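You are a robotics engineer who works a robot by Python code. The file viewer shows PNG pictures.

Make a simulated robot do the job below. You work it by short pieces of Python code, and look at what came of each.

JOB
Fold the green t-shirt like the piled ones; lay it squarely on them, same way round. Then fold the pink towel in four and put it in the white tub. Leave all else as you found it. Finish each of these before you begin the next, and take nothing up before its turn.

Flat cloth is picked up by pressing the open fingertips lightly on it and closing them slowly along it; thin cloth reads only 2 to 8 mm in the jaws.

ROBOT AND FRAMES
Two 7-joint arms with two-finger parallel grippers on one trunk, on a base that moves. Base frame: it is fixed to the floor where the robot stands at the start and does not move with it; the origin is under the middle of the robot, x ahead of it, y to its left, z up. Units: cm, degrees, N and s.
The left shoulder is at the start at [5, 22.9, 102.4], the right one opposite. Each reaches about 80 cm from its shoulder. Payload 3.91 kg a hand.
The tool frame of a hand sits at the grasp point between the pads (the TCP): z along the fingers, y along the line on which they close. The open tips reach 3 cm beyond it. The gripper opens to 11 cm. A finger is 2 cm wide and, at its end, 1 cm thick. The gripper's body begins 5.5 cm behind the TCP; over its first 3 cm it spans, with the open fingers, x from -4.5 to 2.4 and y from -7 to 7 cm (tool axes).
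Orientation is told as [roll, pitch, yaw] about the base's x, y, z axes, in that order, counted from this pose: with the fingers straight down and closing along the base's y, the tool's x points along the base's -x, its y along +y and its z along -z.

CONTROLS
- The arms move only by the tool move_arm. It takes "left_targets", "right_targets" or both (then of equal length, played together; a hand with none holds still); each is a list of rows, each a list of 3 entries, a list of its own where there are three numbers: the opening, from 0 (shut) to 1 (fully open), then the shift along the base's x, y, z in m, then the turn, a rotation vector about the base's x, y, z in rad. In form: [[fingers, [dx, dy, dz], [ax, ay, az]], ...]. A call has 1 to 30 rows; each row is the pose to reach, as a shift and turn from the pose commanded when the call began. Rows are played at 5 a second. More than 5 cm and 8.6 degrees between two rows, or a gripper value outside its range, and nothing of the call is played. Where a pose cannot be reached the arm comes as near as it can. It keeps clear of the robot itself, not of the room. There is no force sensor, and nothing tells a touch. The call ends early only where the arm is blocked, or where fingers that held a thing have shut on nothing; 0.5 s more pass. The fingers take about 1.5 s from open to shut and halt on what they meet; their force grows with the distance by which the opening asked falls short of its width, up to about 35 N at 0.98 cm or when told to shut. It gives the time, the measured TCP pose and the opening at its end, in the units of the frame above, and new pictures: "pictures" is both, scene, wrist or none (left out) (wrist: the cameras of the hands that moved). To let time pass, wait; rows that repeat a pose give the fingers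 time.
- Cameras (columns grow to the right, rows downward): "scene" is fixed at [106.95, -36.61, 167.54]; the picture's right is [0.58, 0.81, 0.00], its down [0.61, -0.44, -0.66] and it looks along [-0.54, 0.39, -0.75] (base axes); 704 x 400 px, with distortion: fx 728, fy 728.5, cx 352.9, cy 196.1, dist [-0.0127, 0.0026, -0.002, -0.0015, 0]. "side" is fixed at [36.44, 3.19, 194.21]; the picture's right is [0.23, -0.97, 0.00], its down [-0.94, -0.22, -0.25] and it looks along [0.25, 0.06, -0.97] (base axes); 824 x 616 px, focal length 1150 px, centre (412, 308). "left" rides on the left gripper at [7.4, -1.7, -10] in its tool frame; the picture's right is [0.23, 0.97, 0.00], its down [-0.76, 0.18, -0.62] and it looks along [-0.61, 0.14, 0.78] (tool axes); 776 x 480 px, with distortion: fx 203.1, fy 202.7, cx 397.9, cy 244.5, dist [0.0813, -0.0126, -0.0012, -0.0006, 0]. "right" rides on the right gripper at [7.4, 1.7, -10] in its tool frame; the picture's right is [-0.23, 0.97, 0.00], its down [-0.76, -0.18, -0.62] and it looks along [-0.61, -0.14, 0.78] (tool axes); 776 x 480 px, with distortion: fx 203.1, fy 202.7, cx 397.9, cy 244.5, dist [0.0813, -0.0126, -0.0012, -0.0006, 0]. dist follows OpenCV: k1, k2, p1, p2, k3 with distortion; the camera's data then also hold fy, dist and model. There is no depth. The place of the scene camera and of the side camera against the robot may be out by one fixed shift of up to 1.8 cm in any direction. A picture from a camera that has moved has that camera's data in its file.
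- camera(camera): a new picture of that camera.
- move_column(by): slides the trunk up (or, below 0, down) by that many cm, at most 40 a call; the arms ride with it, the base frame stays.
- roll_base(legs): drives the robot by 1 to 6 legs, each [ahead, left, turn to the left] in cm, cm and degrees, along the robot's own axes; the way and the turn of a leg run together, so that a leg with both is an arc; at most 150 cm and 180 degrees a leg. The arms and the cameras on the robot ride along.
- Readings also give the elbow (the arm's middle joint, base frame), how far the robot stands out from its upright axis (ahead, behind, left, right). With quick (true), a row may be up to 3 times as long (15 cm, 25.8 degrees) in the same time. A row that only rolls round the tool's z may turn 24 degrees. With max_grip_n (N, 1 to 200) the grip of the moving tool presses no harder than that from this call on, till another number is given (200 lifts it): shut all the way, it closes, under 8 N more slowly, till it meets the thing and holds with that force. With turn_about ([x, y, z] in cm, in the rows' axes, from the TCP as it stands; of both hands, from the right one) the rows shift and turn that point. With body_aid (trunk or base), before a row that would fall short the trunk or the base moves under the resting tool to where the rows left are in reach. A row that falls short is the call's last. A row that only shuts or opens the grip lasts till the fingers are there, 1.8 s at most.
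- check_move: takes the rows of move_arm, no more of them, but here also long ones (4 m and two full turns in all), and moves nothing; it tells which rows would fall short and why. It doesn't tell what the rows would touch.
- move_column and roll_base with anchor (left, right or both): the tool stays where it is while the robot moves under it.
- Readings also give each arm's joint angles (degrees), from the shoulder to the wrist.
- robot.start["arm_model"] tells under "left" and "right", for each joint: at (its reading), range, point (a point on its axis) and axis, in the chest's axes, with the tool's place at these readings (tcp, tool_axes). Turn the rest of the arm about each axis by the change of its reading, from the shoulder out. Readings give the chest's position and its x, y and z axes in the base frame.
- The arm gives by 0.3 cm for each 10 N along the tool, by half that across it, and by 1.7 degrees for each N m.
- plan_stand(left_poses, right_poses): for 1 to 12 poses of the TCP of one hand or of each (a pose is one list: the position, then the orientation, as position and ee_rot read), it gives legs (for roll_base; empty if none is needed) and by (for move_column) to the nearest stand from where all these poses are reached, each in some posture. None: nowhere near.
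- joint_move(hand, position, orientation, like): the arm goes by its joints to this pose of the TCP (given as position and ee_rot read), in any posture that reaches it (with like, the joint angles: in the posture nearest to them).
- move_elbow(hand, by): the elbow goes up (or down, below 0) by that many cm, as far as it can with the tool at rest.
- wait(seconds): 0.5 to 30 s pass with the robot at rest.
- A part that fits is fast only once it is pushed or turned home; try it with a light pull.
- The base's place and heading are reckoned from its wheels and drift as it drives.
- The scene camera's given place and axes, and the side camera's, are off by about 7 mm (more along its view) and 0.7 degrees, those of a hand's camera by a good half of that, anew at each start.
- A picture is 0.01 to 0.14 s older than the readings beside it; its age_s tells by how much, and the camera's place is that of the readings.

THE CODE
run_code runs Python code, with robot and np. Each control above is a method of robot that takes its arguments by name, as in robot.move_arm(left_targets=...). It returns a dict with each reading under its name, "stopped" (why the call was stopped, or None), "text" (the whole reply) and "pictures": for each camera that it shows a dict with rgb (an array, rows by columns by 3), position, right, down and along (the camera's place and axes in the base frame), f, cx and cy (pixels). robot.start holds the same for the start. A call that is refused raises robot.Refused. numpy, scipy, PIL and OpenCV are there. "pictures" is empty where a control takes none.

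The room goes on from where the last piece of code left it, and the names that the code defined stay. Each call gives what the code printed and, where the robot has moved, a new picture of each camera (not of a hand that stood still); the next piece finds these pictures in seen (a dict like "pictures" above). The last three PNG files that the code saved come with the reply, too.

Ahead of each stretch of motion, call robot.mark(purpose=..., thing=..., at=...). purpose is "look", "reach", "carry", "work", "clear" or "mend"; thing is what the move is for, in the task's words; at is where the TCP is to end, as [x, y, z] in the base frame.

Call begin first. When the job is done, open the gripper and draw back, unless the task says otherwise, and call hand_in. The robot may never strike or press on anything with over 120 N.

Request:
begin()

```text
The code runs in /workdir/runs/start0.
t: 0.0
left_position: [50.23, 32.56, 99.69]
left_ee_rot: [-0.2, -0.3, 0.2]
left_opening: 10.99
left_joint angles: [124.3, 49.4, -112.4, 81.1, 110.7, -97.4, 29.0]
left_elbow: [23.2, 45.2, 113.89]
right_position: [39.52, -14.2, 96.52]
right_ee_rot: [0.0, -0.1, -0.4]
right_opening: 10.99
right_joint angles: [110.5, 40.9, -89.6, 110.9, -70.6, 97.3, -108.3]
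right_elbow: [28.21, -41.71, 111.1]
trunk travel left (down, up): [-24.4, 25.9]
robot x, y, heading: [0.19, -0.27, -0.1]
stands out: [55.0, 30.0, 52.0, 47.0]
chest position: [-0.0, -0.01, 102.37]
chest axes: [[1.0, 0.0, 0.0], [0.0, 1.0, 0.0], [0.0, 0.0, 1.0]]
at 0 s; pictures: scene, right, left, side
```

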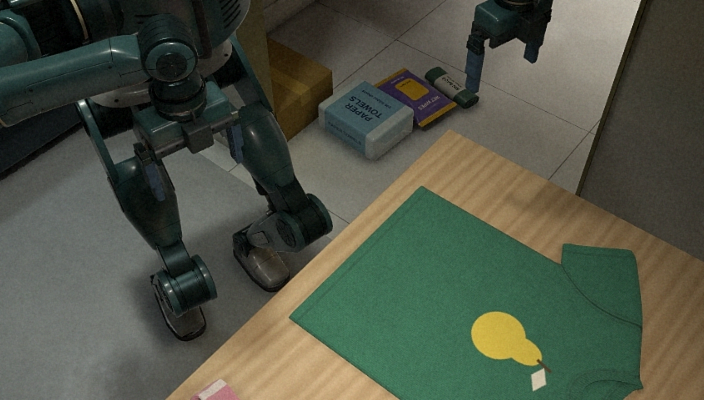

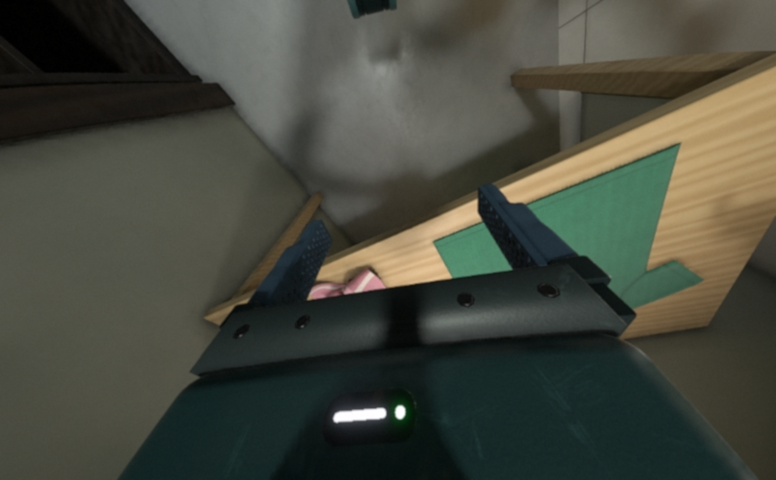

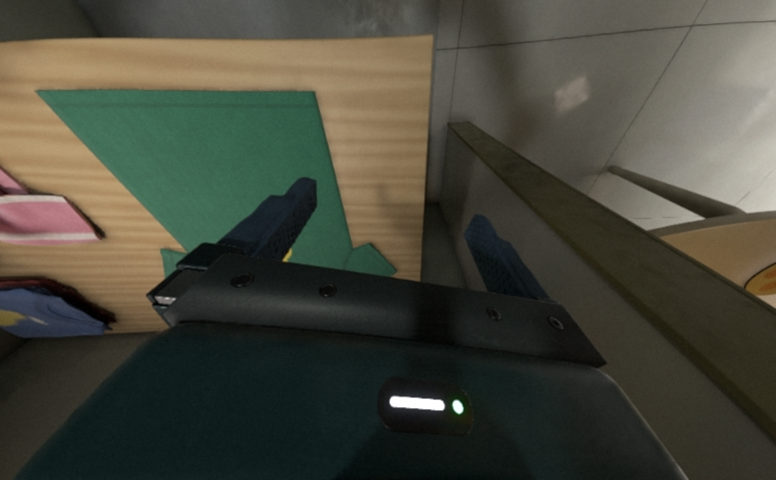

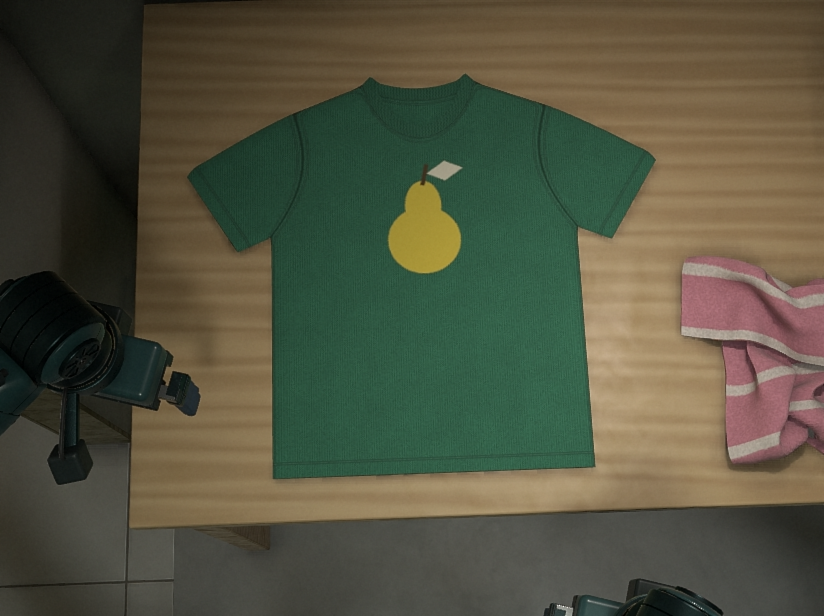

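```python
import cv2, json
from PIL import Image
s=robot.start
print(s.keys())
for k,v in s.items():
    if k not in('pictures','text'): print(k, v)
for k,p in s['pictures'].items():
    print(k,{a:b for a,b in p.items() if a!='rgb'}, p['rgb'].shape)
import os; print(os.listdir('.'))
```

```text
dict_keys(['stopped', 'text', 't', 'left_position', 'left_ee_rot', 'left_opening', 'left_joint angles', 'left_elbow', 'right_position', 'right_ee_rot', 'right_opening', 'right_joint angles', 'right_elbow', 'trunk travel left (down, up)', 'robot x, y, heading', 'stands out', 'chest position', 'chest axes', 'pictures', 'arm_model'])
stopped None
t 0.0
left_position [50.23, 32.56, 99.69]
left_ee_rot [-0.2, -0.3, 0.2]
left_opening 10.99
left_joint angles [124.3, 49.4, -112.4, 81.1, 110.7, -97.4, 29.0]
left_elbow [23.2, 45.2, 113.89]
right_position [39.52, -14.2, 96.52]
right_ee_rot [0.0, -0.1, -0.4]
right_opening 10.99
right_joint angles [110.5, 40.9, -89.6, 110.9, -70.6, 97.3, -108.3]
right_elbow [28.21, -41.71, 111.1]
trunk travel left (down, up) [-24.4, 25.9]
robot x, y, heading [0.19, -0.27, -0.1]
stands out [55.0, 30.0, 52.0, 47.0]
chest position [-0.0, -0.01, 102.37]
chest axes [[1.0, 0.0, 0.0], [0.0, 1.0, 0.0], [0.0, 0.0, 1.0]]
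arm_model {'left': {'at': [124.31, 49.44, -112.43, 81.14, 110.71, -97.44, 28.98], 'range': [[-66.0, 170.0], [-23.0, 147.0], [-147.0, 147.0], [2.0, 144.0], [-164.0, 164.0], [-115.0, 115.0], [-172.0, 172.0]], 'point': [[5.0, 16.46, 0.0], [5.0, 22.9, 0.0], [10.0, 29.97, 3.41], [23.24, 45.25, 11.52], [32.39, 42.36, 13.53], [50.11, 32.63, 16.31], [50.14, 32.61, 10.81]], 'axis': [[0.0, -1.0, 0.0], [-0.5636, 0.0, 0.826], [-0.5371, -0.7597, -0.3665], [0.2816, 0.2481, -0.9269], [-0.8684, 0.4768, -0.1362], [-0.4814, -0.8765, 0.0007], [-0.0056, 0.0039, 1.0]], 'slides': [False, False, False, False, False, False, False], 'tcp': [50.22, 32.56, -2.69], 'tool_axes': [[-1.0, -0.0036, -0.0056], [-0.0035, 1.0, -0.0039], [0.0056, -0.0039, -1.0]]}, 'right': {'at': [110.52, 40.9, -89.57, 110.88, -70.59, 97.25, -108.3], 'range': [[-66.0, 170.0], [-23.0, 147.0], [-147.0, 147.0], [2.0, 144.0], [-164.0, 164.0], [-115.0, 115.0], [-172.0, 172.0]], 'point': [[5.0, -16.46, 0.0], [5.0, -22.9, 0.0], [11.58, -28.99, 2.46], [28.16, -41.69, 8.69], [32.98, -33.35, 10.57], [39.47, -14.19, 13.15], [39.48, -14.19, 7.65]], 'axis': [[0.0, -1.0, 0.0], [0.3506, 0.0, -0.9365], [0.7079, -0.6548, 0.265], [-0.3552, -0.0057, 0.9348], [0.3182, 0.9395, 0.1266], [-0.9471, 0.3211, -0.0024], [0.0024, -0.0004, -1.0]], 'slides': [False, False, False, False, False, False, False], 'tcp': [39.51, -14.19, -5.85], 'tool_axes': [[-1.0, 0.0075, -0.0024], [0.0075, 1.0, -0.0004], [0.0024, -0.0004, -1.0]]}}
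scene {'position': array([106.95, -36.61, 167.54]), 'right': array([0.5842, 0.8116, 0.    ]), 'down': array([ 0.6084, -0.4379, -0.6619]), 'along': array([-0.5372,  0.3867, -0.7496]), 'f': 728.0, 'cx': 352.9, 'cy': 196.1, 'fy': 728.5, 'dist': array([-0.0127,  0.0026, -0.002 , -0.0015,  0.    ]), 'model': 'radial', 'age_s': 0.099} (400, 704, 3)
right {'position': array([ 32.18, -12.41, 106.57]), 'right': array([ 0.2329,  0.9725, -0.    ]), 'down': array([ 0.76 , -0.182,  0.624]), 'along': array([ 0.6068, -0.1455, -0.7814]), 'f': 203.1, 'cx': 397.9, 'cy': 244.5, 'fy': 202.7, 'dist': array([ 0.0813, -0.0126, -0.0012, -0.0006,  0.    ]), 'model': 'radial', 'age_s': 0.11} (480, 776, 3)
left {'position': array([ 42.79,  30.82, 109.57]), 'right': array([-0.2322,  0.9726, -0.0045]), 'down': array([0.7582, 0.1839, 0.6256]), 'along': array([ 0.6094,  0.1418, -0.7801]), 'f': 203.1, 'cx': 397.9, 'cy': 244.5, 'fy': 202.7, 'dist': array([ 0.0813, -0.0126, -0.0012, -0.0006,  0.    ]), 'model': 'radial', 'age_s': 0.099} (480, 776, 3)
side {'position': array([ 36.44,   3.19, 194.21]), 'right': array([ 0.2259, -0.9742,  0.    ]), 'down': array([-0.9426, -0.2186, -0.2523]), 'along': array([ 0.2458,  0.057 , -0.9677]), 'f': 1149.5, 'cx': 412.0, 'cy': 308.0, 'age_s': 0.119} (616, 824, 3)
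['now.json', '.link', '.new', '.mark', '.shown', 'printed.txt', 'pics']
at 0 s; pictures: none, as the robot has not moved
```

```python
def ray(p,u,v):
    fy=p.get('fy',p['f'])
    K=np.array([[p['f'],0,p['cx']],[0,fy,p['cy']],[0,0,1.]])
    d=p.get('dist',np.zeros(5))
    xy=cv2.undistortPointsIter(np.array([[[u,v]]],float),K,np.array(d,float),None,None,(cv2.TERM_CRITERIA_COUNT|cv2.TERM_CRITERIA_EPS,100,1e-9))[0,0]
    r=xy[0]*np.array(p['right'])+xy[1]*np.array(p['down'])+np.array(p['along'])
    return np.array(p['position'],float), r/np.linalg.norm(r)
def onz(p,u,v,z):
    o,r=ray(p,u,v); return o+r*(z-o[2])/r[2]
def proj(p,P):
    P=np.atleast_2d(np.array(P,float))-np.array(p['position'])
    Q=np.stack([P@p['right'],P@p['down'],P@p['along']],1)
    x=Q[:,0]/Q[:,2]; y=Q[:,1]/Q[:,2]
    k1,k2,p1,p2,k3=p.get('dist',np.zeros(5))
    r2=x*x+y*y; c=1+k1*r2+k2*r2**2+k3*r2**3
    xd=x*c+2*p1*x*y+p2*(r2+2*x*x); yd=y*c+p1*(r2+2*y*y)+2*p2*x*y
    return np.stack([p['f']*xd+p['cx'],p.get('fy',p['f'])*yd+p['cy']],1)
def tri(*obs):
    A=np.zeros((3,3));b=np.zeros(3);rs=[]
    for p,u,v in obs:
        o,r=ray(p,u,v); M=np.eye(3)-np.outer(r,r); A+=M; b+=M@o; rs.append((o,M))
    X=np.linalg.solve(A,b); return X.round(2),[round(float(np.linalg.norm(M@(X-o))),2) for o,M in rs]
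def crop(p,box,k,name,gain=1):
    rgb=p['rgb'] if isinstance(p,dict) else p
    im=Image.fromarray(np.clip(rgb.astype(float)*gain,0,255).astype(np.uint8)).crop(box); im=im.resize((int(im.width*k),int(im.height*k)),Image.BICUBIC); im.save(name)
P0=s['pictures']
sc,sd,L,R=P0['scene'],P0['side'],P0['left'],P0['right']
print('hemL',tri((sc,421,186),(sd,273,478),(L,314,91),(R,680,143)))
print('hemL',tri((sc,421,186),(sd,273,478)))
print('hemR',tri((sc,290,318),(sd,595,466),(L,37,90),(R,433,241)))
print('hemR',tri((sc,290,318),(sd,595,466)))
print('tabcorner',tri((sc,450,129),(sd,130,527),(L,433,35)))
print('slv',tri((sc,563,244),(sd,240,252),(L,371,242)))
print('slv2',tri((sc,633,251),(sd,187,177),(L,397,272),(R,702,280)))
crop(L,(0,140,200,360),5,'a.png',1.3)
crop(R,(180,180,480,340),4,'b.png',1.3)
```

```text
hemL (array([46.82, 20.36, 76.77]), [0.42, 1.24, 0.51, 0.99])
hemL (array([46.12, 20.51, 76.27]), [0.71, 0.71])
hemR (array([ 55.37, -11.31,  76.66]), [0.47, 1.2, 0.52, 0.6])
hemR (array([ 54.78, -11.31,  75.79]), [0.73, 0.73])
tabcorner (array([38.46, 33.59, 76.19]), [0.74, 1.12, 0.48])
slv (array([68.98, 30.71, 76.44]), [0.73, 1.35, 0.63])
slv2 (array([76.52, 37.92, 76.87]), [0.97, 1.48, 0.57, 1.22])
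at 0 s; pictures: a.png, b.png
```

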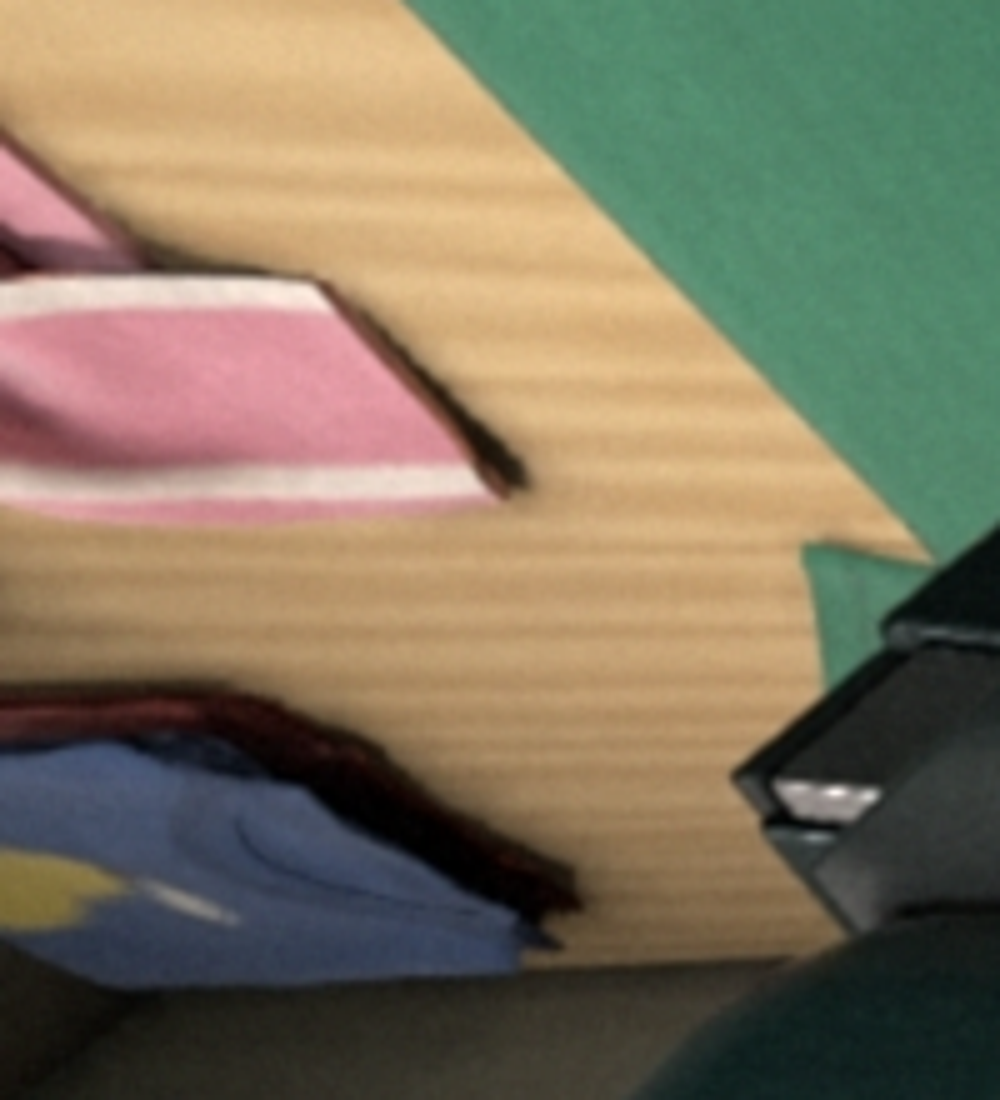

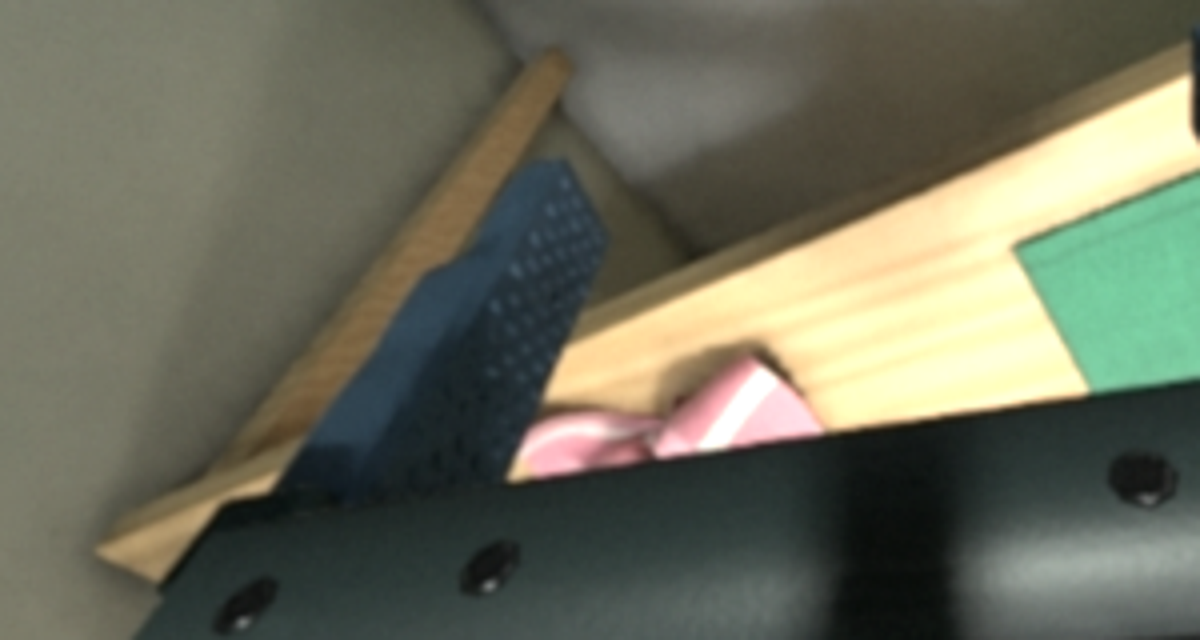

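```python
ZT=76.0
for n,(u,v) in dict(tabNL=(130,527),tabNR=(823,504),tabFL=(145,4),hemL=(273,478),hemR=(595,466),pitL=(272,237),pitR=(579,228),slLin=(240,252),slLout=(187,177),slRin=(612,238),slRout=(655,158),shL=(296,113),shR=(544,103),nkL=(370,77),nkR=(466,73),tw1=(683,262),tw2=(681,335),tw3=(730,462)).items():
    print(n,onz(sd,u,v,ZT).round(1))
print('R cam table corner',onz(R,205,318,ZT))
print('L cam far corner',onz(L,422,300,ZT), onz(L,150,332,ZT))
print('L cam pile',[onz(L,u,v,79).round(1) for u,v in [(104,333),(104,323),(60,297),(20,337),(0,290)]])
def top(p,z,xr,yr,k=8):
    xs=np.arange(xr[1],xr[0],-1/k); ys=np.arange(yr[1],yr[0],-1/k)
    X,Y=np.meshgrid(xs,ys,indexing='ij')
    Pw=np.stack([X.ravel(),Y.ravel(),np.full(X.size,z)],1)
    uv=proj(p,Pw)
    d=Pw-p['position']; dz=d@p['along']; rr=np.hypot(d@p['right'],d@p['down'])/np.maximum(dz,1e-6)
    uv[(dz<=0)|(rr>2.4)]=-10
    uv=uv.reshape(X.shape+(2,)).astype(np.float32)
    im=cv2.remap(p['rgb'],uv[...,0],uv[...,1],cv2.INTER_CUBIC)
    return im
def grid(im,xr,yr,k,step=10):
    im=im.copy()
    for x in range(int(np.ceil(xr[0]/step))*step,int(xr[1])+1,step):
        r=int((xr[1]-x)*k); cv2.line(im,(0,r),(12,r),(0,255,255),1); cv2.putText(im,str(x),(14,r+4),0,0.4,(0,255,255),1)
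        for y in range(int(np.ceil(yr[0]/step))*step,int(yr[1])+1,step):
            c=int((yr[1]-y)*k); cv2.drawMarker(im,(c,r),(0,255,255),cv2.MARKER_CROSS,5,1)
    for y in range(int(np.ceil(yr[0]/step))*step,int(yr[1])+1,step):
        c=int((yr[1]-y)*k); cv2.putText(im,str(y),(c-8,12),0,0.4,(0,255,255),1)
    return im
xr=(20,130);yr=(-110,50)
Image.fromarray(grid(top(L,ZT,xr,yr,7),xr,yr,7)).save('a.png')
Image.fromarray(grid(top(R,ZT,xr,yr,7),xr,yr,7)).save('b.png')
```

```text
tabNL [37.7 32.8 76. ]
tabNR [ 55.8 -35.2  76. ]
tabFL [94.5 47.9 76. ]
hemL [45.7 19.9 76. ]
hemR [ 54.4 -11.9  76. ]
pitL [70.8 26.7 76. ]
pitR [79.3 -5.4 76. ]
slLin [68.4 29.6 76. ]
slLout [75.3 37.5 76. ]
slRin [79.  -9.1 76. ]
slRout [ 89.1 -12.   76. ]
shL [85.4 27.8 76. ]
shR [92.8  1.2 76. ]
nkL [91.5 20.8 76. ]
nkR [94.4 10.4 76. ]
tw1 [ 78. -17.  76.]
tw2 [ 70.  -18.2  76. ]
tw3 [ 57.9 -25.3  76. ]
R cam table corner [ 67.63149986 -70.2758524   76.        ]
L cam far corner [86.15323738 47.68369089 76.        ] [117.45766206 -24.88994541  76.        ]
L cam pile [array([113.2, -30.4,  79. ]), array([107.8, -27.9,  79. ]), array([ 97.9, -30.5,  79. ]), array([119.4, -50.7,  79. ]), array([ 97.8, -40.2,  79. ])]
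at 0 s; pictures: a.png, b.png
```

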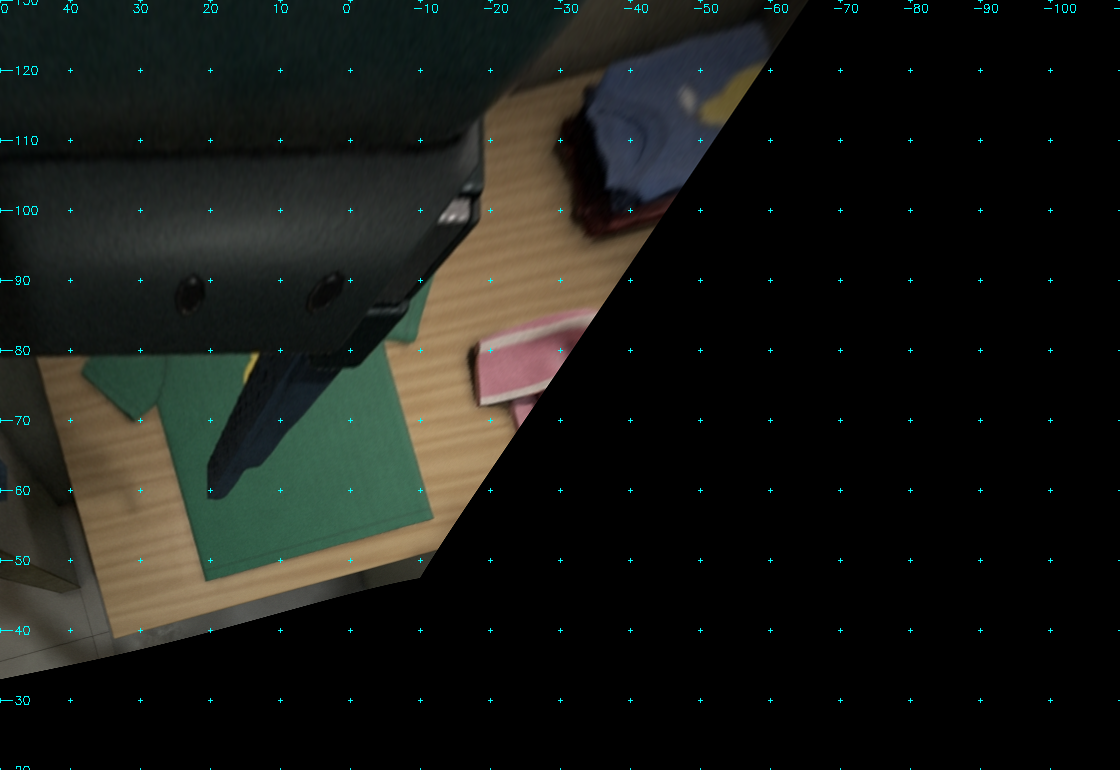

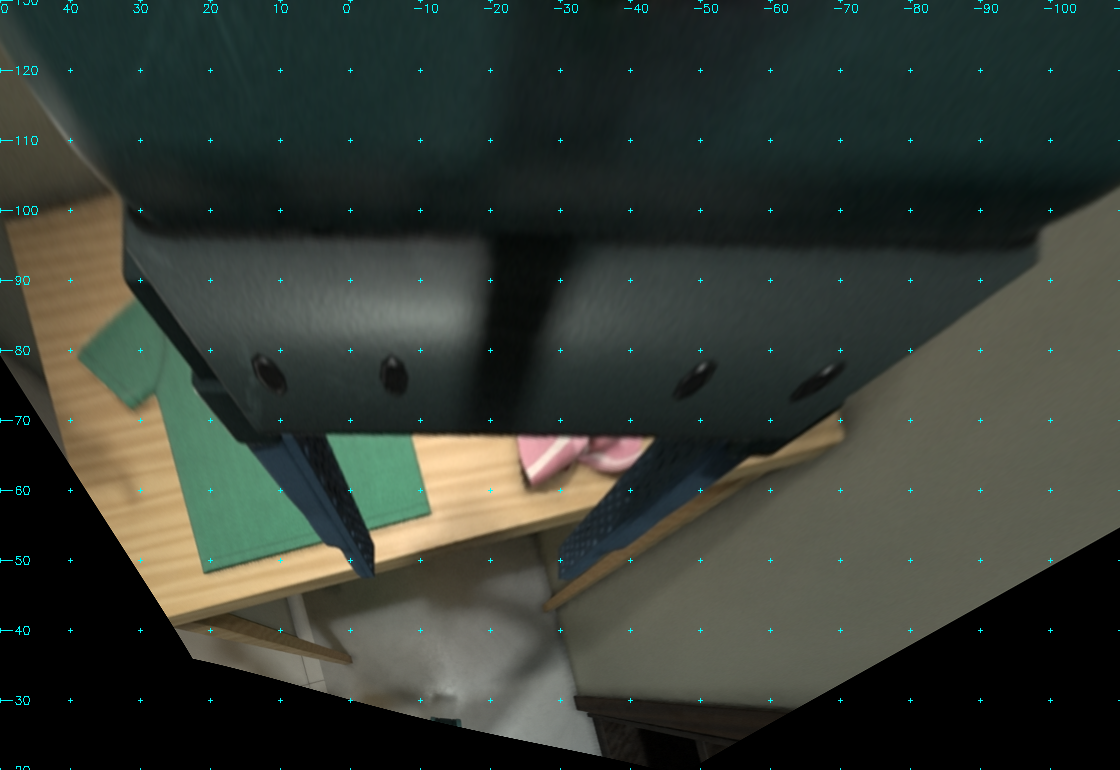

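```python
crop(sc,(0,0,400,360),3,'a.png',2.0)
crop(R,(0,0,776,400),1.8,'b.png',1.6)
crop(L,(388,0,776,480),2.4,'c.png',1.5)
th=np.radians(14.9); ea=np.array([np.cos(th),np.sin(th),0]); eb=np.array([-np.sin(th),np.cos(th),0]); ez=np.array([0,0,1.])
def T(P): P=np.array(P,float); return np.stack([P@ea,P@eb,P[...,2]],-1)
def W(A,B,z): return A*ea+B*eb+z*ez
for n,(u,v) in dict(wallfloor1=(235,105),wallfloor2=(355,245),leg=(320,196),legL=(513,78),door=(200,78)).items(): print(n,T(onz(R,u,v,0)).round(0))
for n,(u,v) in dict(panel=(449,124),panel2=(470,123),leg=(608,168),p3=(440,203)).items(): print(n,T(onz(L,u,v,0)).round(0))
print('scene panel',T(onz(sc,578,196,60)),T(onz(sc,641,0,100)))
```

```text
wallfloor1 [  5. -85.   0.]
wallfloor2 [ 90. -86.   0.]
leg [ 52. -82.   0.]
legL [51. 19.  0.]
door [ -6. -89.   0.]
panel [67. 41.  0.]
panel2 [67. 51.  0.]
leg [ 90. 123.   0.]
p3 [106.  42.   0.]
scene panel [68.12299924 38.74081186 60.        ] [ 65.48636283  45.89193715 100.        ]
at 0 s; pictures: a.png, b.png, c.png
```

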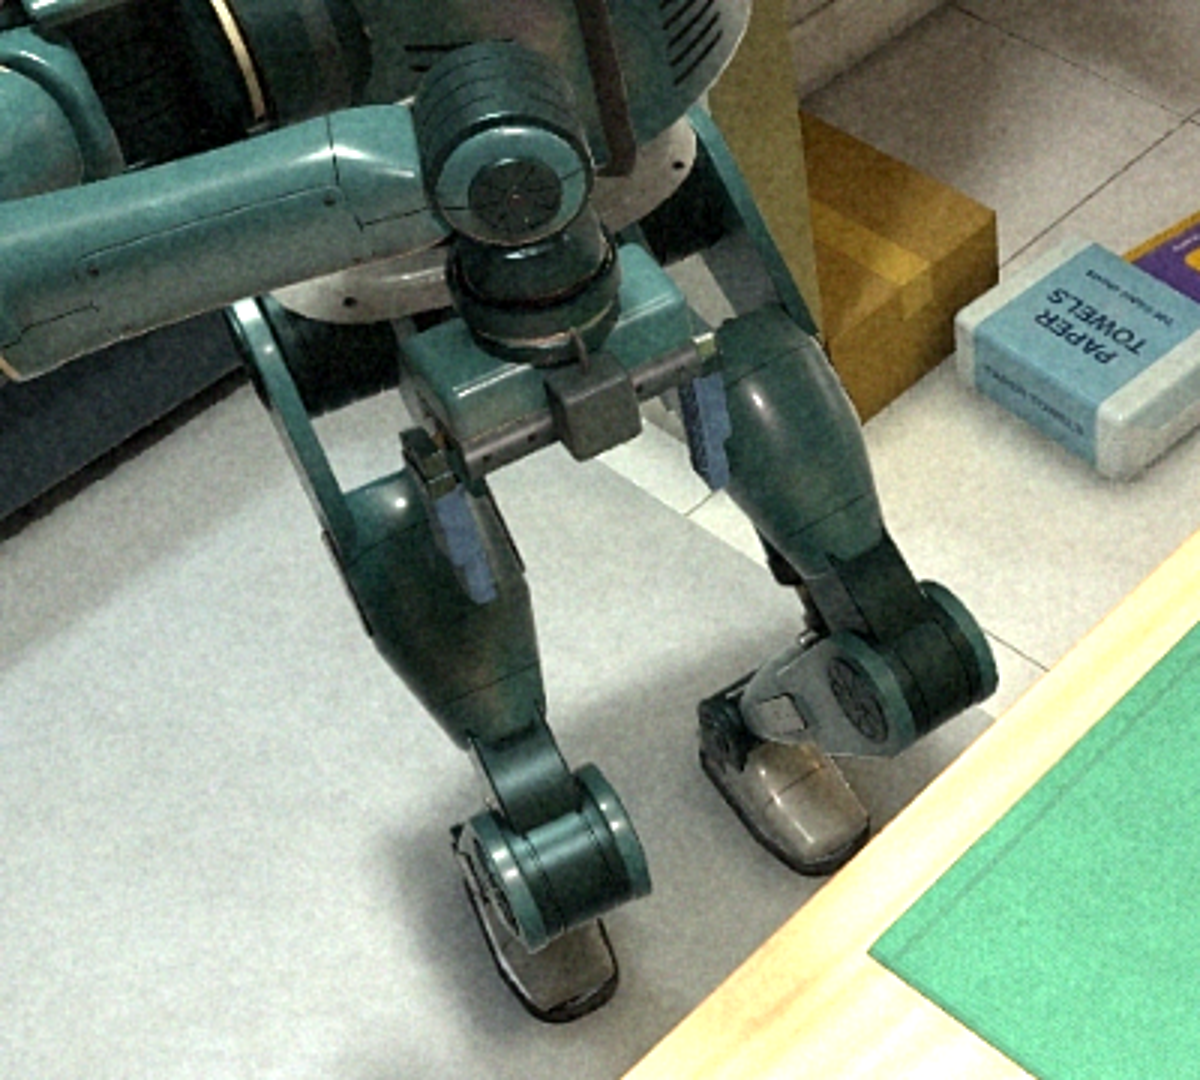

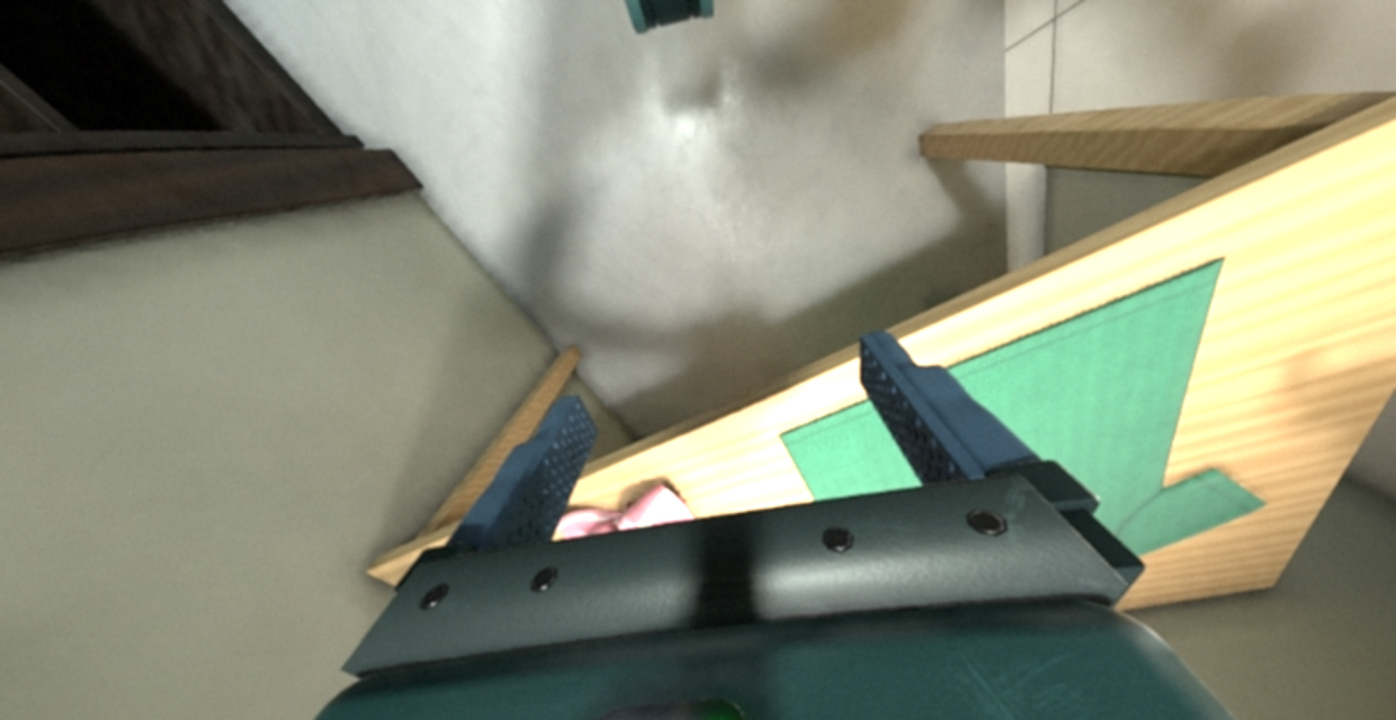

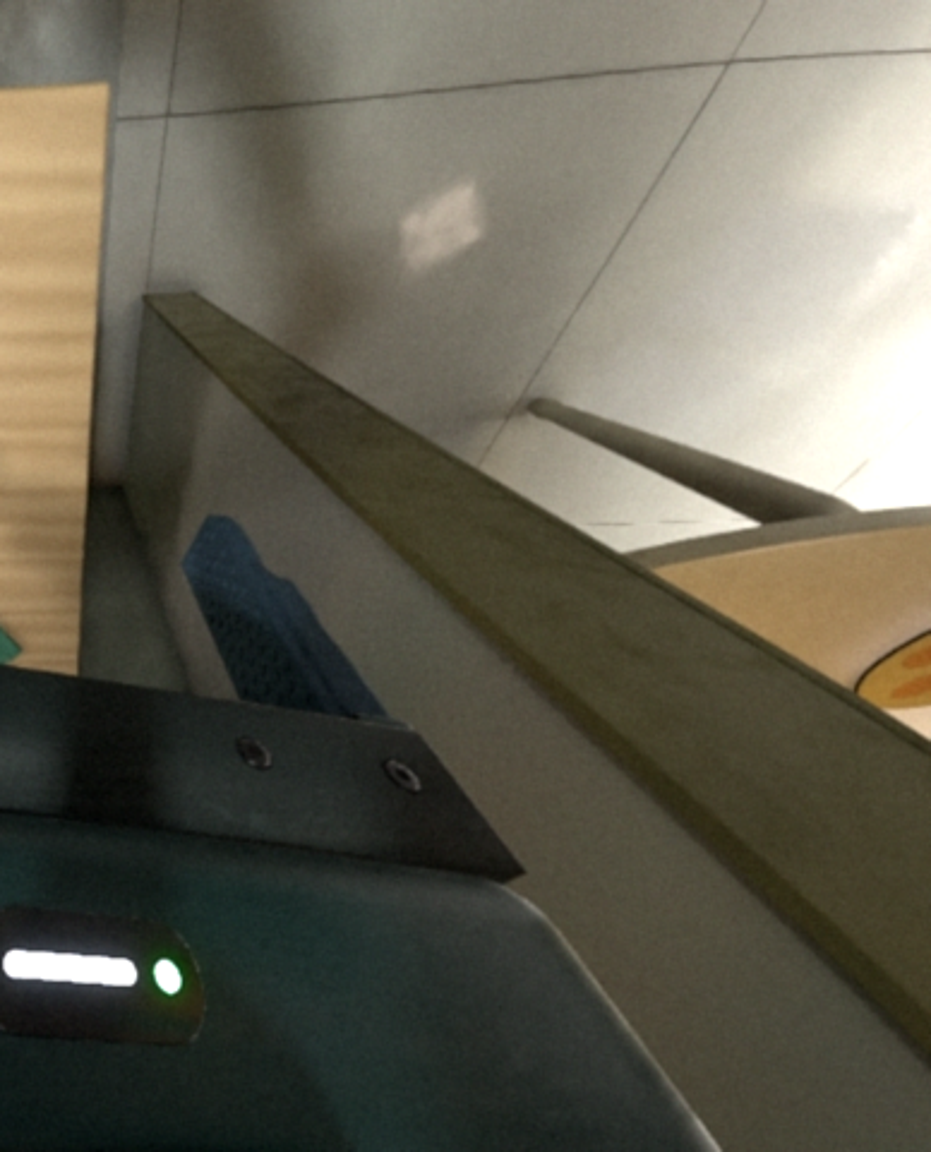

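```python
def mirror(pl,pr):
    o1,r1=ray(sc,*pl); o2,r2=ray(sc,*pr); m=np.array([1,-1,1.]); o2=o2*m; r2=r2*m
    A=np.stack([r1,-r2],1); t=np.linalg.lstsq(A,o2-o1,rcond=None)[0]; return (o1+t[0]*r1).round(1),(o2+t[1]*r2).round(1)
print('pelvis screws',mirror((679/3,163/3),(349/3,302/3)))
print('knee',mirror((945/3,680/3),(575/3,865/3)))
print('toe',mirror((825/3,872/3),(570/3,1018/3)))
print('thigh',mirror((760/3,402/3),(400/3,500/3)))
from scipy.spatial.transform import Rotation as Rot
AM=s['arm_model']
def fk(side,q,full=False):
    m=AM[side]; Rm=np.eye(3); t=np.zeros(3); pts=[]
    for i in range(7):
        p=np.array(m['point'][i]); a=np.array(m['axis'][i]); a=a/np.linalg.norm(a)
        pts.append(Rm@p+t)
        Ri=Rot.from_rotvec(a*np.radians(q[i]-m['at'][i])).as_matrix()
        t=t+Rm@(p-Ri@p); Rm=Rm@Ri
    tcp=Rm@np.array(m['tcp'])+t; Rt=Rm@np.array(m['tool_axes']).T
    return (tcp,Rt,np.array(pts)) if full else (tcp,Rt)
print(fk('left',[0,0,0,2,0,0,0],True)); print(fk('right',[0,0,0,2,0,0,0],True))
```

```text
pelvis screws (array([-3.9, 11.8, 76.6]), array([-3.8, 11.8, 76.5]))
knee (array([21.9, 14.5, 45.6]), array([21.1, 14.6, 46.1]))
toe (array([-0.2, 13.4, -4.5]), array([-0.2, 13.4, -4.5]))
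thigh (array([ 1.3, 12.8, 58. ]), array([-1.7, 13.1, 61. ]))
(array([  6.70316562,  22.90323897, -80.04268901]), array([[-9.99416619e-01, -5.39998827e-05,  3.47814857e-02],
       [-1.33145533e-04,  1.00001373e+00, -4.69889909e-05],
       [-3.47954712e-02, -2.92848689e-05, -9.99418239e-01]]), array([[  5.        ,  16.46      ,   0.        ],
       [  5.        ,  22.9       ,   0.        ],
       [  4.99811974,  22.89927907,  -9.30661034],
       [  6.99472831,  22.89750952, -30.99904337],
       [  5.32912965,  22.90099374, -40.6603305 ],
       [  6.03930924,  22.90061128, -61.05384282],
       [  6.22920863,  22.90123852, -66.55068172]]))
(array([  6.70321083, -22.90640397, -80.04052049]), array([[-9.99420628e-01,  1.82103851e-05,  3.49364878e-02],
       [ 1.90875620e-05,  1.00002820e+00,  1.53112183e-05],
       [-3.49344691e-02, -2.05339041e-06, -9.99392496e-01]]), array([[  5.        , -16.46      ,   0.        ],
       [  5.        , -22.9       ,   0.        ],
       [  4.99757641, -22.9037162 ,  -9.29710064],
       [  6.99700293, -22.91120393, -30.99967048],
       [  5.32891796, -22.90921687, -40.67127265],
       [  6.04291236, -22.90833983, -61.05195741],
       [  6.23400736, -22.91199256, -66.54864454]]))
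at 0 s; pictures: none, as the robot has not moved
```

```python
from scipy.optimize import least_squares
R0=np.diag([-1.,1,-1])
def RT(yaw=0,pitch=0,roll=0):
    # orientation in table axes: yaw about z, pitch>0 tips the fingers away from the robot, roll>0 tips them to the left; yaw is applied first
    return Rot.from_euler('z',th).as_matrix()@Rot.from_euler('x',roll,degrees=True).as_matrix()@Rot.from_euler('y',-pitch,degrees=True).as_matrix()@Rot.from_euler('z',yaw,degrees=True).as_matrix()@R0
def eul(Rm): return Rot.from_matrix(Rm@R0.T).as_euler('xyz',degrees=True)
def Rof(e): return Rot.from_euler('xyz',e,degrees=True).as_matrix()@R0
def ik(side,P,Rm,stand,q0):
    A,B,hd,zc=stand; Rc=Rot.from_euler('z',th+np.radians(hd)).as_matrix(); c=W(A,B,zc)
    Pl=Rc.T@(P-c); Rl=Rc.T@Rm; rg=np.array(AM[side]['range']); q0=np.clip(q0,rg[:,0]+3.1,rg[:,1]-3.1)
    def f(q):
        t,Rt=fk(side,q); return np.r_[t-Pl,30*Rot.from_matrix(Rt@Rl.T).as_rotvec(),0.002*(q-q0)]
    r=least_squares(f,q0,bounds=(rg[:,0]+3,rg[:,1]-3),max_nfev=60)
    t,Rt,pts=fk(side,r.x,True)
    return r.x,float(np.linalg.norm(r.fun[:6])),T((Rc@pts[3])+c)
qL=np.array(s['left_joint angles']);qR=np.array(s['right_joint angles'])
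for stand in [(26,-12,0,102),(26,-12,0,114),(28,-12,0,120)]:
    print(stand)
    for side,q,pts in [('left',qL,[(91,0,79,20),(91,0,114,20),(91,-17,96,20),(91,-17,79,20)]),('right',qR,[(52,0,79,0),(52,0,114,0),(52,-17,96,0),(52,-17,79,0)]),('right',qR,[(91,-17,79,20),(91,-17,114,20),(91,0,96,20)]),('left',qL,[(52,-17,79,0),(52,-17,114,0),(52,0,96,0)])]:
        for A,B,z,p in pts:
            q,e,el=ik(side,W(A,B,z),RT(0,p),stand,q); print(' ',side,(A,B,z,p),round(e,1),q.round(0),el.round(0))
```

```text
(26, -12, 0, 102)
  left (91, 0, 79, 20) 0.0 [  97.   15. -115.   60.   93.  -59.   47.] [ 61.  17. 105.]
  left (91, 0, 114, 20) 0.9 [119.  -6. -82.   8.  84. -99.  14.] [ 58.   5. 117.]
  left (91, -17, 96, 20) 0.4 [102. -20. -89.  14.  85. -83.  34.] [ 59.  -2. 108.]
  left (91, -17, 79, 20) 0.0 [ 86. -16. -96.  23.  79. -69.  42.] [ 60.   0. 100.]
  right (52, 0, 79, 0) 0.0 [ 93.  -9. -99. 103. -89.  80. -68.] [ 61. -28. 103.]
  right (52, 0, 114, 0) 0.0 [127. -11. -66.  74. -57. 112. -81.] [ 55. -27. 121.]
  right (52, -17, 96, 0) 0.0 [105.  24. -75. 128. -66.  98. -73.] [ 59. -46. 110.]
  right (52, -17, 79, 0) 0.0 [ 87.  24. -96. 133. -97.  86. -71.] [ 60. -46. 100.]
  right (91, -17, 79, 20) 0.0 [  91.    6. -104.   52.  -96.   66. -131.] [ 62. -36. 102.]
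  right (91, -17, 114, 20) 2.3 [ 119.  -13.  -80.    8.  -97.   97. -160.] [ 57. -26. 117.]
  right (91, 0, 96, 20) 3.8 [ 102.  -20.  -90.   24.  -96.   81. -136.] [ 59. -22. 108.]
  left (52, -17, 79, 0) 0.0 [ 102.    1. -107.  117.   94.  -70.  114.] [ 61.  10. 108.]
  left (52, -17, 114, 0) 0.0 [ 130.    4.  -71.   88.  132. -108.   98.] [ 54.  11. 122.]
  left (52, 0, 96, 0) 0.0 [111.  41. -79. 135. 119. -95.  97.] [ 54.  30. 111.]
(26, -12, 0, 114)
  left (91, 0, 79, 20) 0.0 [  84.   10. -118.   49.   90.  -49.   45.] [ 62.  15. 110.]
  left (91, 0, 114, 20) 0.0 [ 115.   12. -106.   48.  104.  -82.   34.] [ 59.  15. 126.]
  left (91, -17, 96, 20) 0.0 [  95.  -16. -111.   26.   99.  -70.   43.] [ 60.   1. 116.]
  left (91, -17, 79, 20) 1.5 [ 72. -20. -92.  13.  69. -57.  39.] [ 58.  -2. 105.]
  right (52, 0, 79, 0) 0.0 [  75.  -10. -109.   96. -106.   76.  -70.] [ 60. -28. 106.]
  right (52, 0, 114, 0) 0.0 [108. -10. -69.  93. -71. 106. -71.] [ 60. -28. 124.]
  right (52, -17, 96, 0) 0.0 [ 87.  24. -85. 134. -89.  94. -71.] [ 60. -46. 113.]
  right (52, -17, 79, 0) 0.0 [  70.   24. -107.  125. -119.   81.  -75.] [ 58. -46. 104.]
  right (91, -17, 79, 20) 0.0 [  78.    0. -108.   38.  -98.   55. -134.] [ 61. -33. 107.]
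  right (91, -17, 114, 20) 0.0 [ 110.    0.  -96.   37.  -85.   87. -144.] [ 60. -33. 125.]
  right (91, 0, 96, 20) 3.0 [  90.  -20.  -90.   26. -105.   73. -133.] [ 59. -22. 114.]
  left (52, -17, 79, 0) 0.0 [  78.    2. -111.  110.   70.  -75.  112.] [ 61.  10. 107.]
  left (52, -17, 114, 0) 0.0 [ 110.    4.  -70.  106.  116. -103.  109.] [ 60.  11. 125.]
  left (52, 0, 96, 0) 0.4 [ 88.  41. -86. 141.  92. -93. 100.] [ 56.  30. 113.]
(28, -12, 0, 120)
  left (91, 0, 79, 20) 0.0 [  77.    9. -120.   47.   86.  -43.   49.] [ 63.  14. 112.]
  left (91, 0, 114, 20) 0.0 [ 112.   18. -108.   64.  100.  -76.   44.] [ 61.  19. 131.]
  left (91, -17, 96, 20) 0.0 [  92.  -11. -113.   39.   94.  -64.   53.] [ 63.   3. 120.]
  left (91, -17, 79, 20) 1.7 [ 66. -20. -92.  12.  64. -52.  42.] [ 59.  -2. 108.]
  right (52, 0, 79, 0) 0.0 [  66.  -11. -113.   92. -115.   74.  -70.] [ 60. -27. 107.]
  right (52, 0, 114, 0) 0.0 [ 99. -11. -72. 101. -78. 104. -65.] [ 63. -27. 125.]
  right (52, -17, 96, 0) 0.0 [  80.   24.  -94.  136. -102.   91.  -67.] [ 62. -45. 115.]
  right (52, -17, 79, 0) 0.0 [  63.   23. -113.  120. -129.   77.  -73.] [ 59. -45. 106.]
  right (91, -17, 79, 20) 0.0 [  72.   -1. -111.   36. -101.   49. -132.] [ 62. -32. 110.]
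  right (91, -17, 114, 20) 0.0 [ 107.    8.  -98.   56.  -87.   81. -133.] [ 63. -37. 129.]
  right (91, 0, 96, 20) 2.0 [  83.  -20.  -90.   27. -111.   70. -129.] [ 61. -22. 117.]
  left (52, -17, 79, 0) 0.0 [  66.    2. -114.  105.   60.  -75.  112.] [ 61.  10. 107.]
  left (52, -17, 114, 0) 0.0 [ 100.    2.  -72.  115.  107. -102.  117.] [ 63.  10. 126.]
  left (52, 0, 96, 0) 1.4 [ 76.  39. -91. 141.  77. -93. 102.] [ 58.  29. 114.]
at 0 s; pictures: none, as the robot has not moved
```

```python
ST={'r':s}
def show(r):
    ST['r']=r
    for sd_ in('left','right'):
        if sd_+'_position' in r: print(sd_,'T',T(r[sd_+'_position']).round(1),'rot',r[sd_+'_ee_rot'],'open',r[sd_+'_opening'],'q',r[sd_+'_joint angles'],'el',T(r[sd_+'_elbow']).round(0))
    b=r['robot x, y, heading']; print('t',r['t'],'base',T([b[0],b[1],0]).round(1)[:2],round(b[2]-np.degrees(th),1),'chest z',r['chest position'][2],'stopped',r['stopped'])
def leg_to(A,B,hd):
    b=ST['r']['robot x, y, heading']; h0=np.radians(b[2]); dh=th+np.radians(hd)-h0
    d=W(A,B,0)[:2]-np.array(b[:2]); a=h0+dh/2
    v=np.array([[np.cos(a),np.sin(a)],[-np.sin(a),np.cos(a)]])@d/np.sinc(dh/2/np.pi)
    return [round(float(v[0]),1),round(float(v[1]),1),round(float(np.degrees(dh)),1)]
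robot.mark(purpose='reach',thing='green t-shirt',at=W(67,-31,107).round(1).tolist())
r=robot.move_column(by=11); show(r)
lg=leg_to(27,-17,0); print(lg)
r=robot.roll_base(legs=[lg]); show(r); print(r['text'])
```

```text
left T [ 56.9  18.6 110.6] rot [-0.2, -0.3, 0.2] open 10.99 q [124.0, 49.6, -112.1, 81.2, 110.5, -97.5, 29.1] el [ 34.  38. 125.]
right T [ 34.5 -23.9 107.5] rot [0.0, -0.1, -0.5] open 10.99 q [110.4, 41.0, -89.7, 111.0, -70.7, 97.1, -108.3] el [ 17. -48. 122.]
t 1.9 base [ 0.1 -0.3] -15.0 chest z 113.45 stopped None
[28.9, -13.1, 15.0]
left T [ 77.   16.2 110.6] rot [-0.2, -0.3, 15.2] open 10.99 q [124.0, 49.5, -112.1, 81.2, 110.5, -97.5, 29.1] el [ 50.  29. 125.]
right T [ 66.4 -30.5 107.5] rot [0.0, -0.1, 14.6] open 10.99 q [110.5, 40.9, -89.6, 111.0, -70.6, 97.2, -108.3] el [ 55. -58. 122.]
t 4.4 base [ 27.  -16.7] -0.1 chest z 113.41 stopped None
t: 4.4
left_position: [70.25, 35.47, 110.65]
left_ee_rot: [-0.2, -0.3, 15.2]
left_opening: 10.99
left_joint angles: [124.0, 49.5, -112.1, 81.2, 110.5, -97.5, 29.1]
left_elbow: [40.88, 40.8, 124.89]
right_position: [72.01, -12.45, 107.5]
right_ee_rot: [0.0, -0.1, 14.6]
right_opening: 10.99
right_joint angles: [110.5, 40.9, -89.6, 111.0, -70.6, 97.2, -108.3]
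right_elbow: [68.2, -41.99, 122.1]
trunk travel left (down, up): [-35.4, 14.9]
robot x, y, heading: [30.42, -9.16, 14.8]
stands out: [55.0, 30.0, 52.0, 47.0]
chest position: [30.19, -8.96, 113.41]
chest axes: [[0.9659, 0.2588, -0.0002], [-0.2588, 0.9659, 0.0], [0.0002, 0.0, 1.0]]
at 4 s; pictures: scene, right, left, side
```

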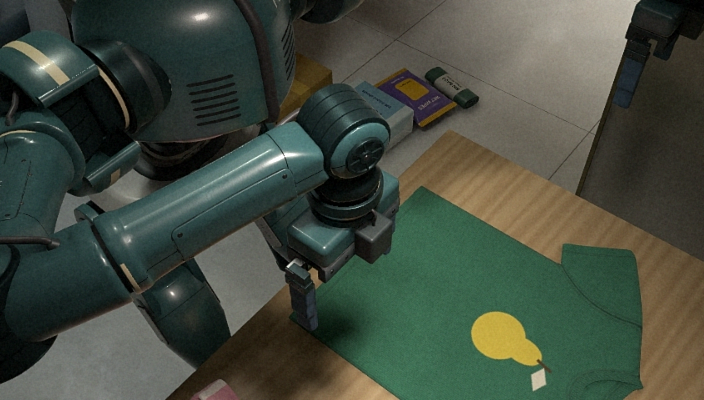

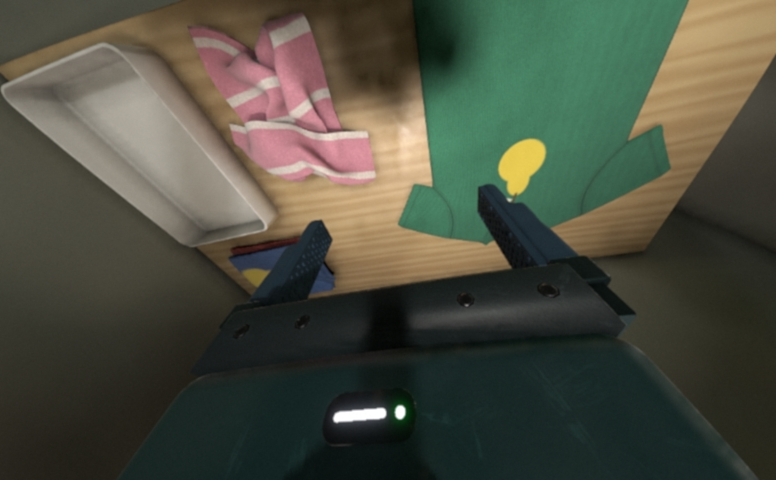

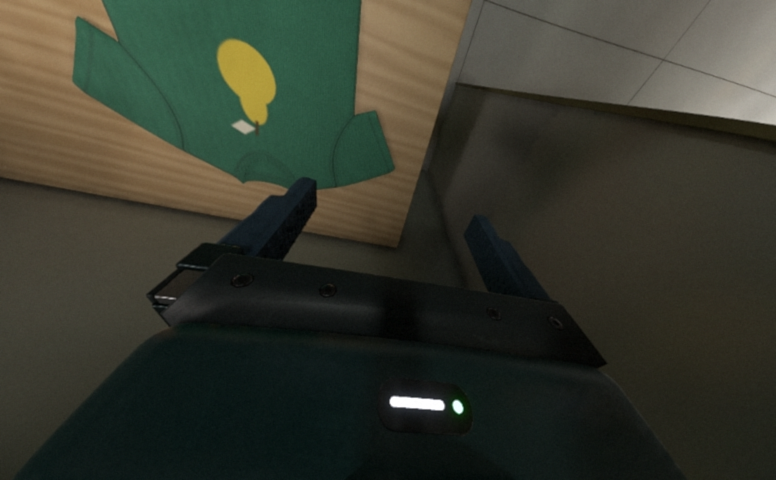

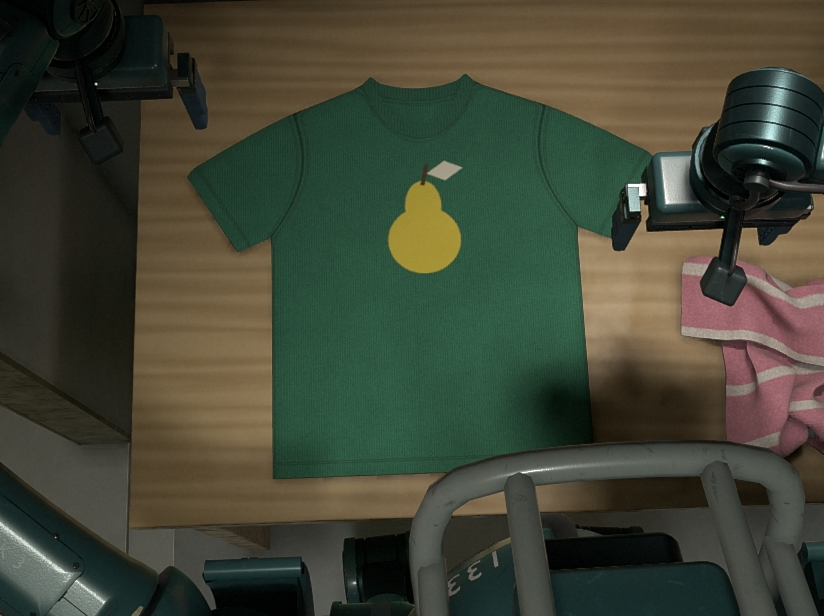

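```python
P1=dict(seen)
def topT(p,z,Ar,Br,k=8,gain=1.0,g=True):
    As=np.arange(Ar[1],Ar[0],-1/k); Bs=np.arange(Br[1],Br[0],-1/k)
    A,B=np.meshgrid(As,Bs,indexing='ij')
    Pw=A.ravel()[:,None]*ea+B.ravel()[:,None]*eb+z*ez
    uv=proj(p,Pw); d=Pw-p['position']; dz=d@p['along']; rr=np.hypot(d@p['right'],d@p['down'])/np.maximum(dz,1e-6)
    uv[(dz<=0)|(rr>2.3)]=-10
    uv=uv.reshape(A.shape+(2,)).astype(np.float32)
    im=cv2.remap(p['rgb'],uv[...,0],uv[...,1],cv2.INTER_CUBIC)
    im=np.clip(im*float(gain),0,255).astype(np.uint8)
    return grid(im,Ar,Br,k,5 if k>=14 else 10) if g else im
def sv(im,n): Image.fromarray(im).save(n)
R1=P1['right']
sv(topT(R1,ZT,(40,110),(-95,25),10),'a.png')
crop(R1,(0,0,400,320),3,'b.png',1.2)
for z in (82,84,86,88):
    print(z,[T(onz(R1,u,v,z)).round(1)[:2].tolist() for u,v in [(2,88),(106,43),(277,222),(192,246)]])
print('bottom',[T(onz(R1,u,v,76.3)).round(1)[:2].tolist() for u,v in [(55,95),(120,78),(258,218),(203,232)]])
print(T(R1['position']))
```

```text
82 [[50.1, -78.7], [49.5, -61.5], [75.4, -57.6], [77.0, -77.8]]
84 [[50.6, -75.9], [50.0, -59.7], [74.5, -56.0], [76.0, -75.1]]
86 [[51.1, -73.1], [50.6, -57.8], [73.6, -54.4], [75.0, -72.3]]
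88 [[51.6, -70.3], [51.1, -56.0], [72.7, -52.7], [74.0, -69.6]]
bottom [[51.0, -80.2], [51.3, -68.8], [76.2, -65.6], [76.9, -80.0]]
[ 59.02568737 -28.77496707 117.56      ]
at 4 s; pictures: a.png, b.png
```

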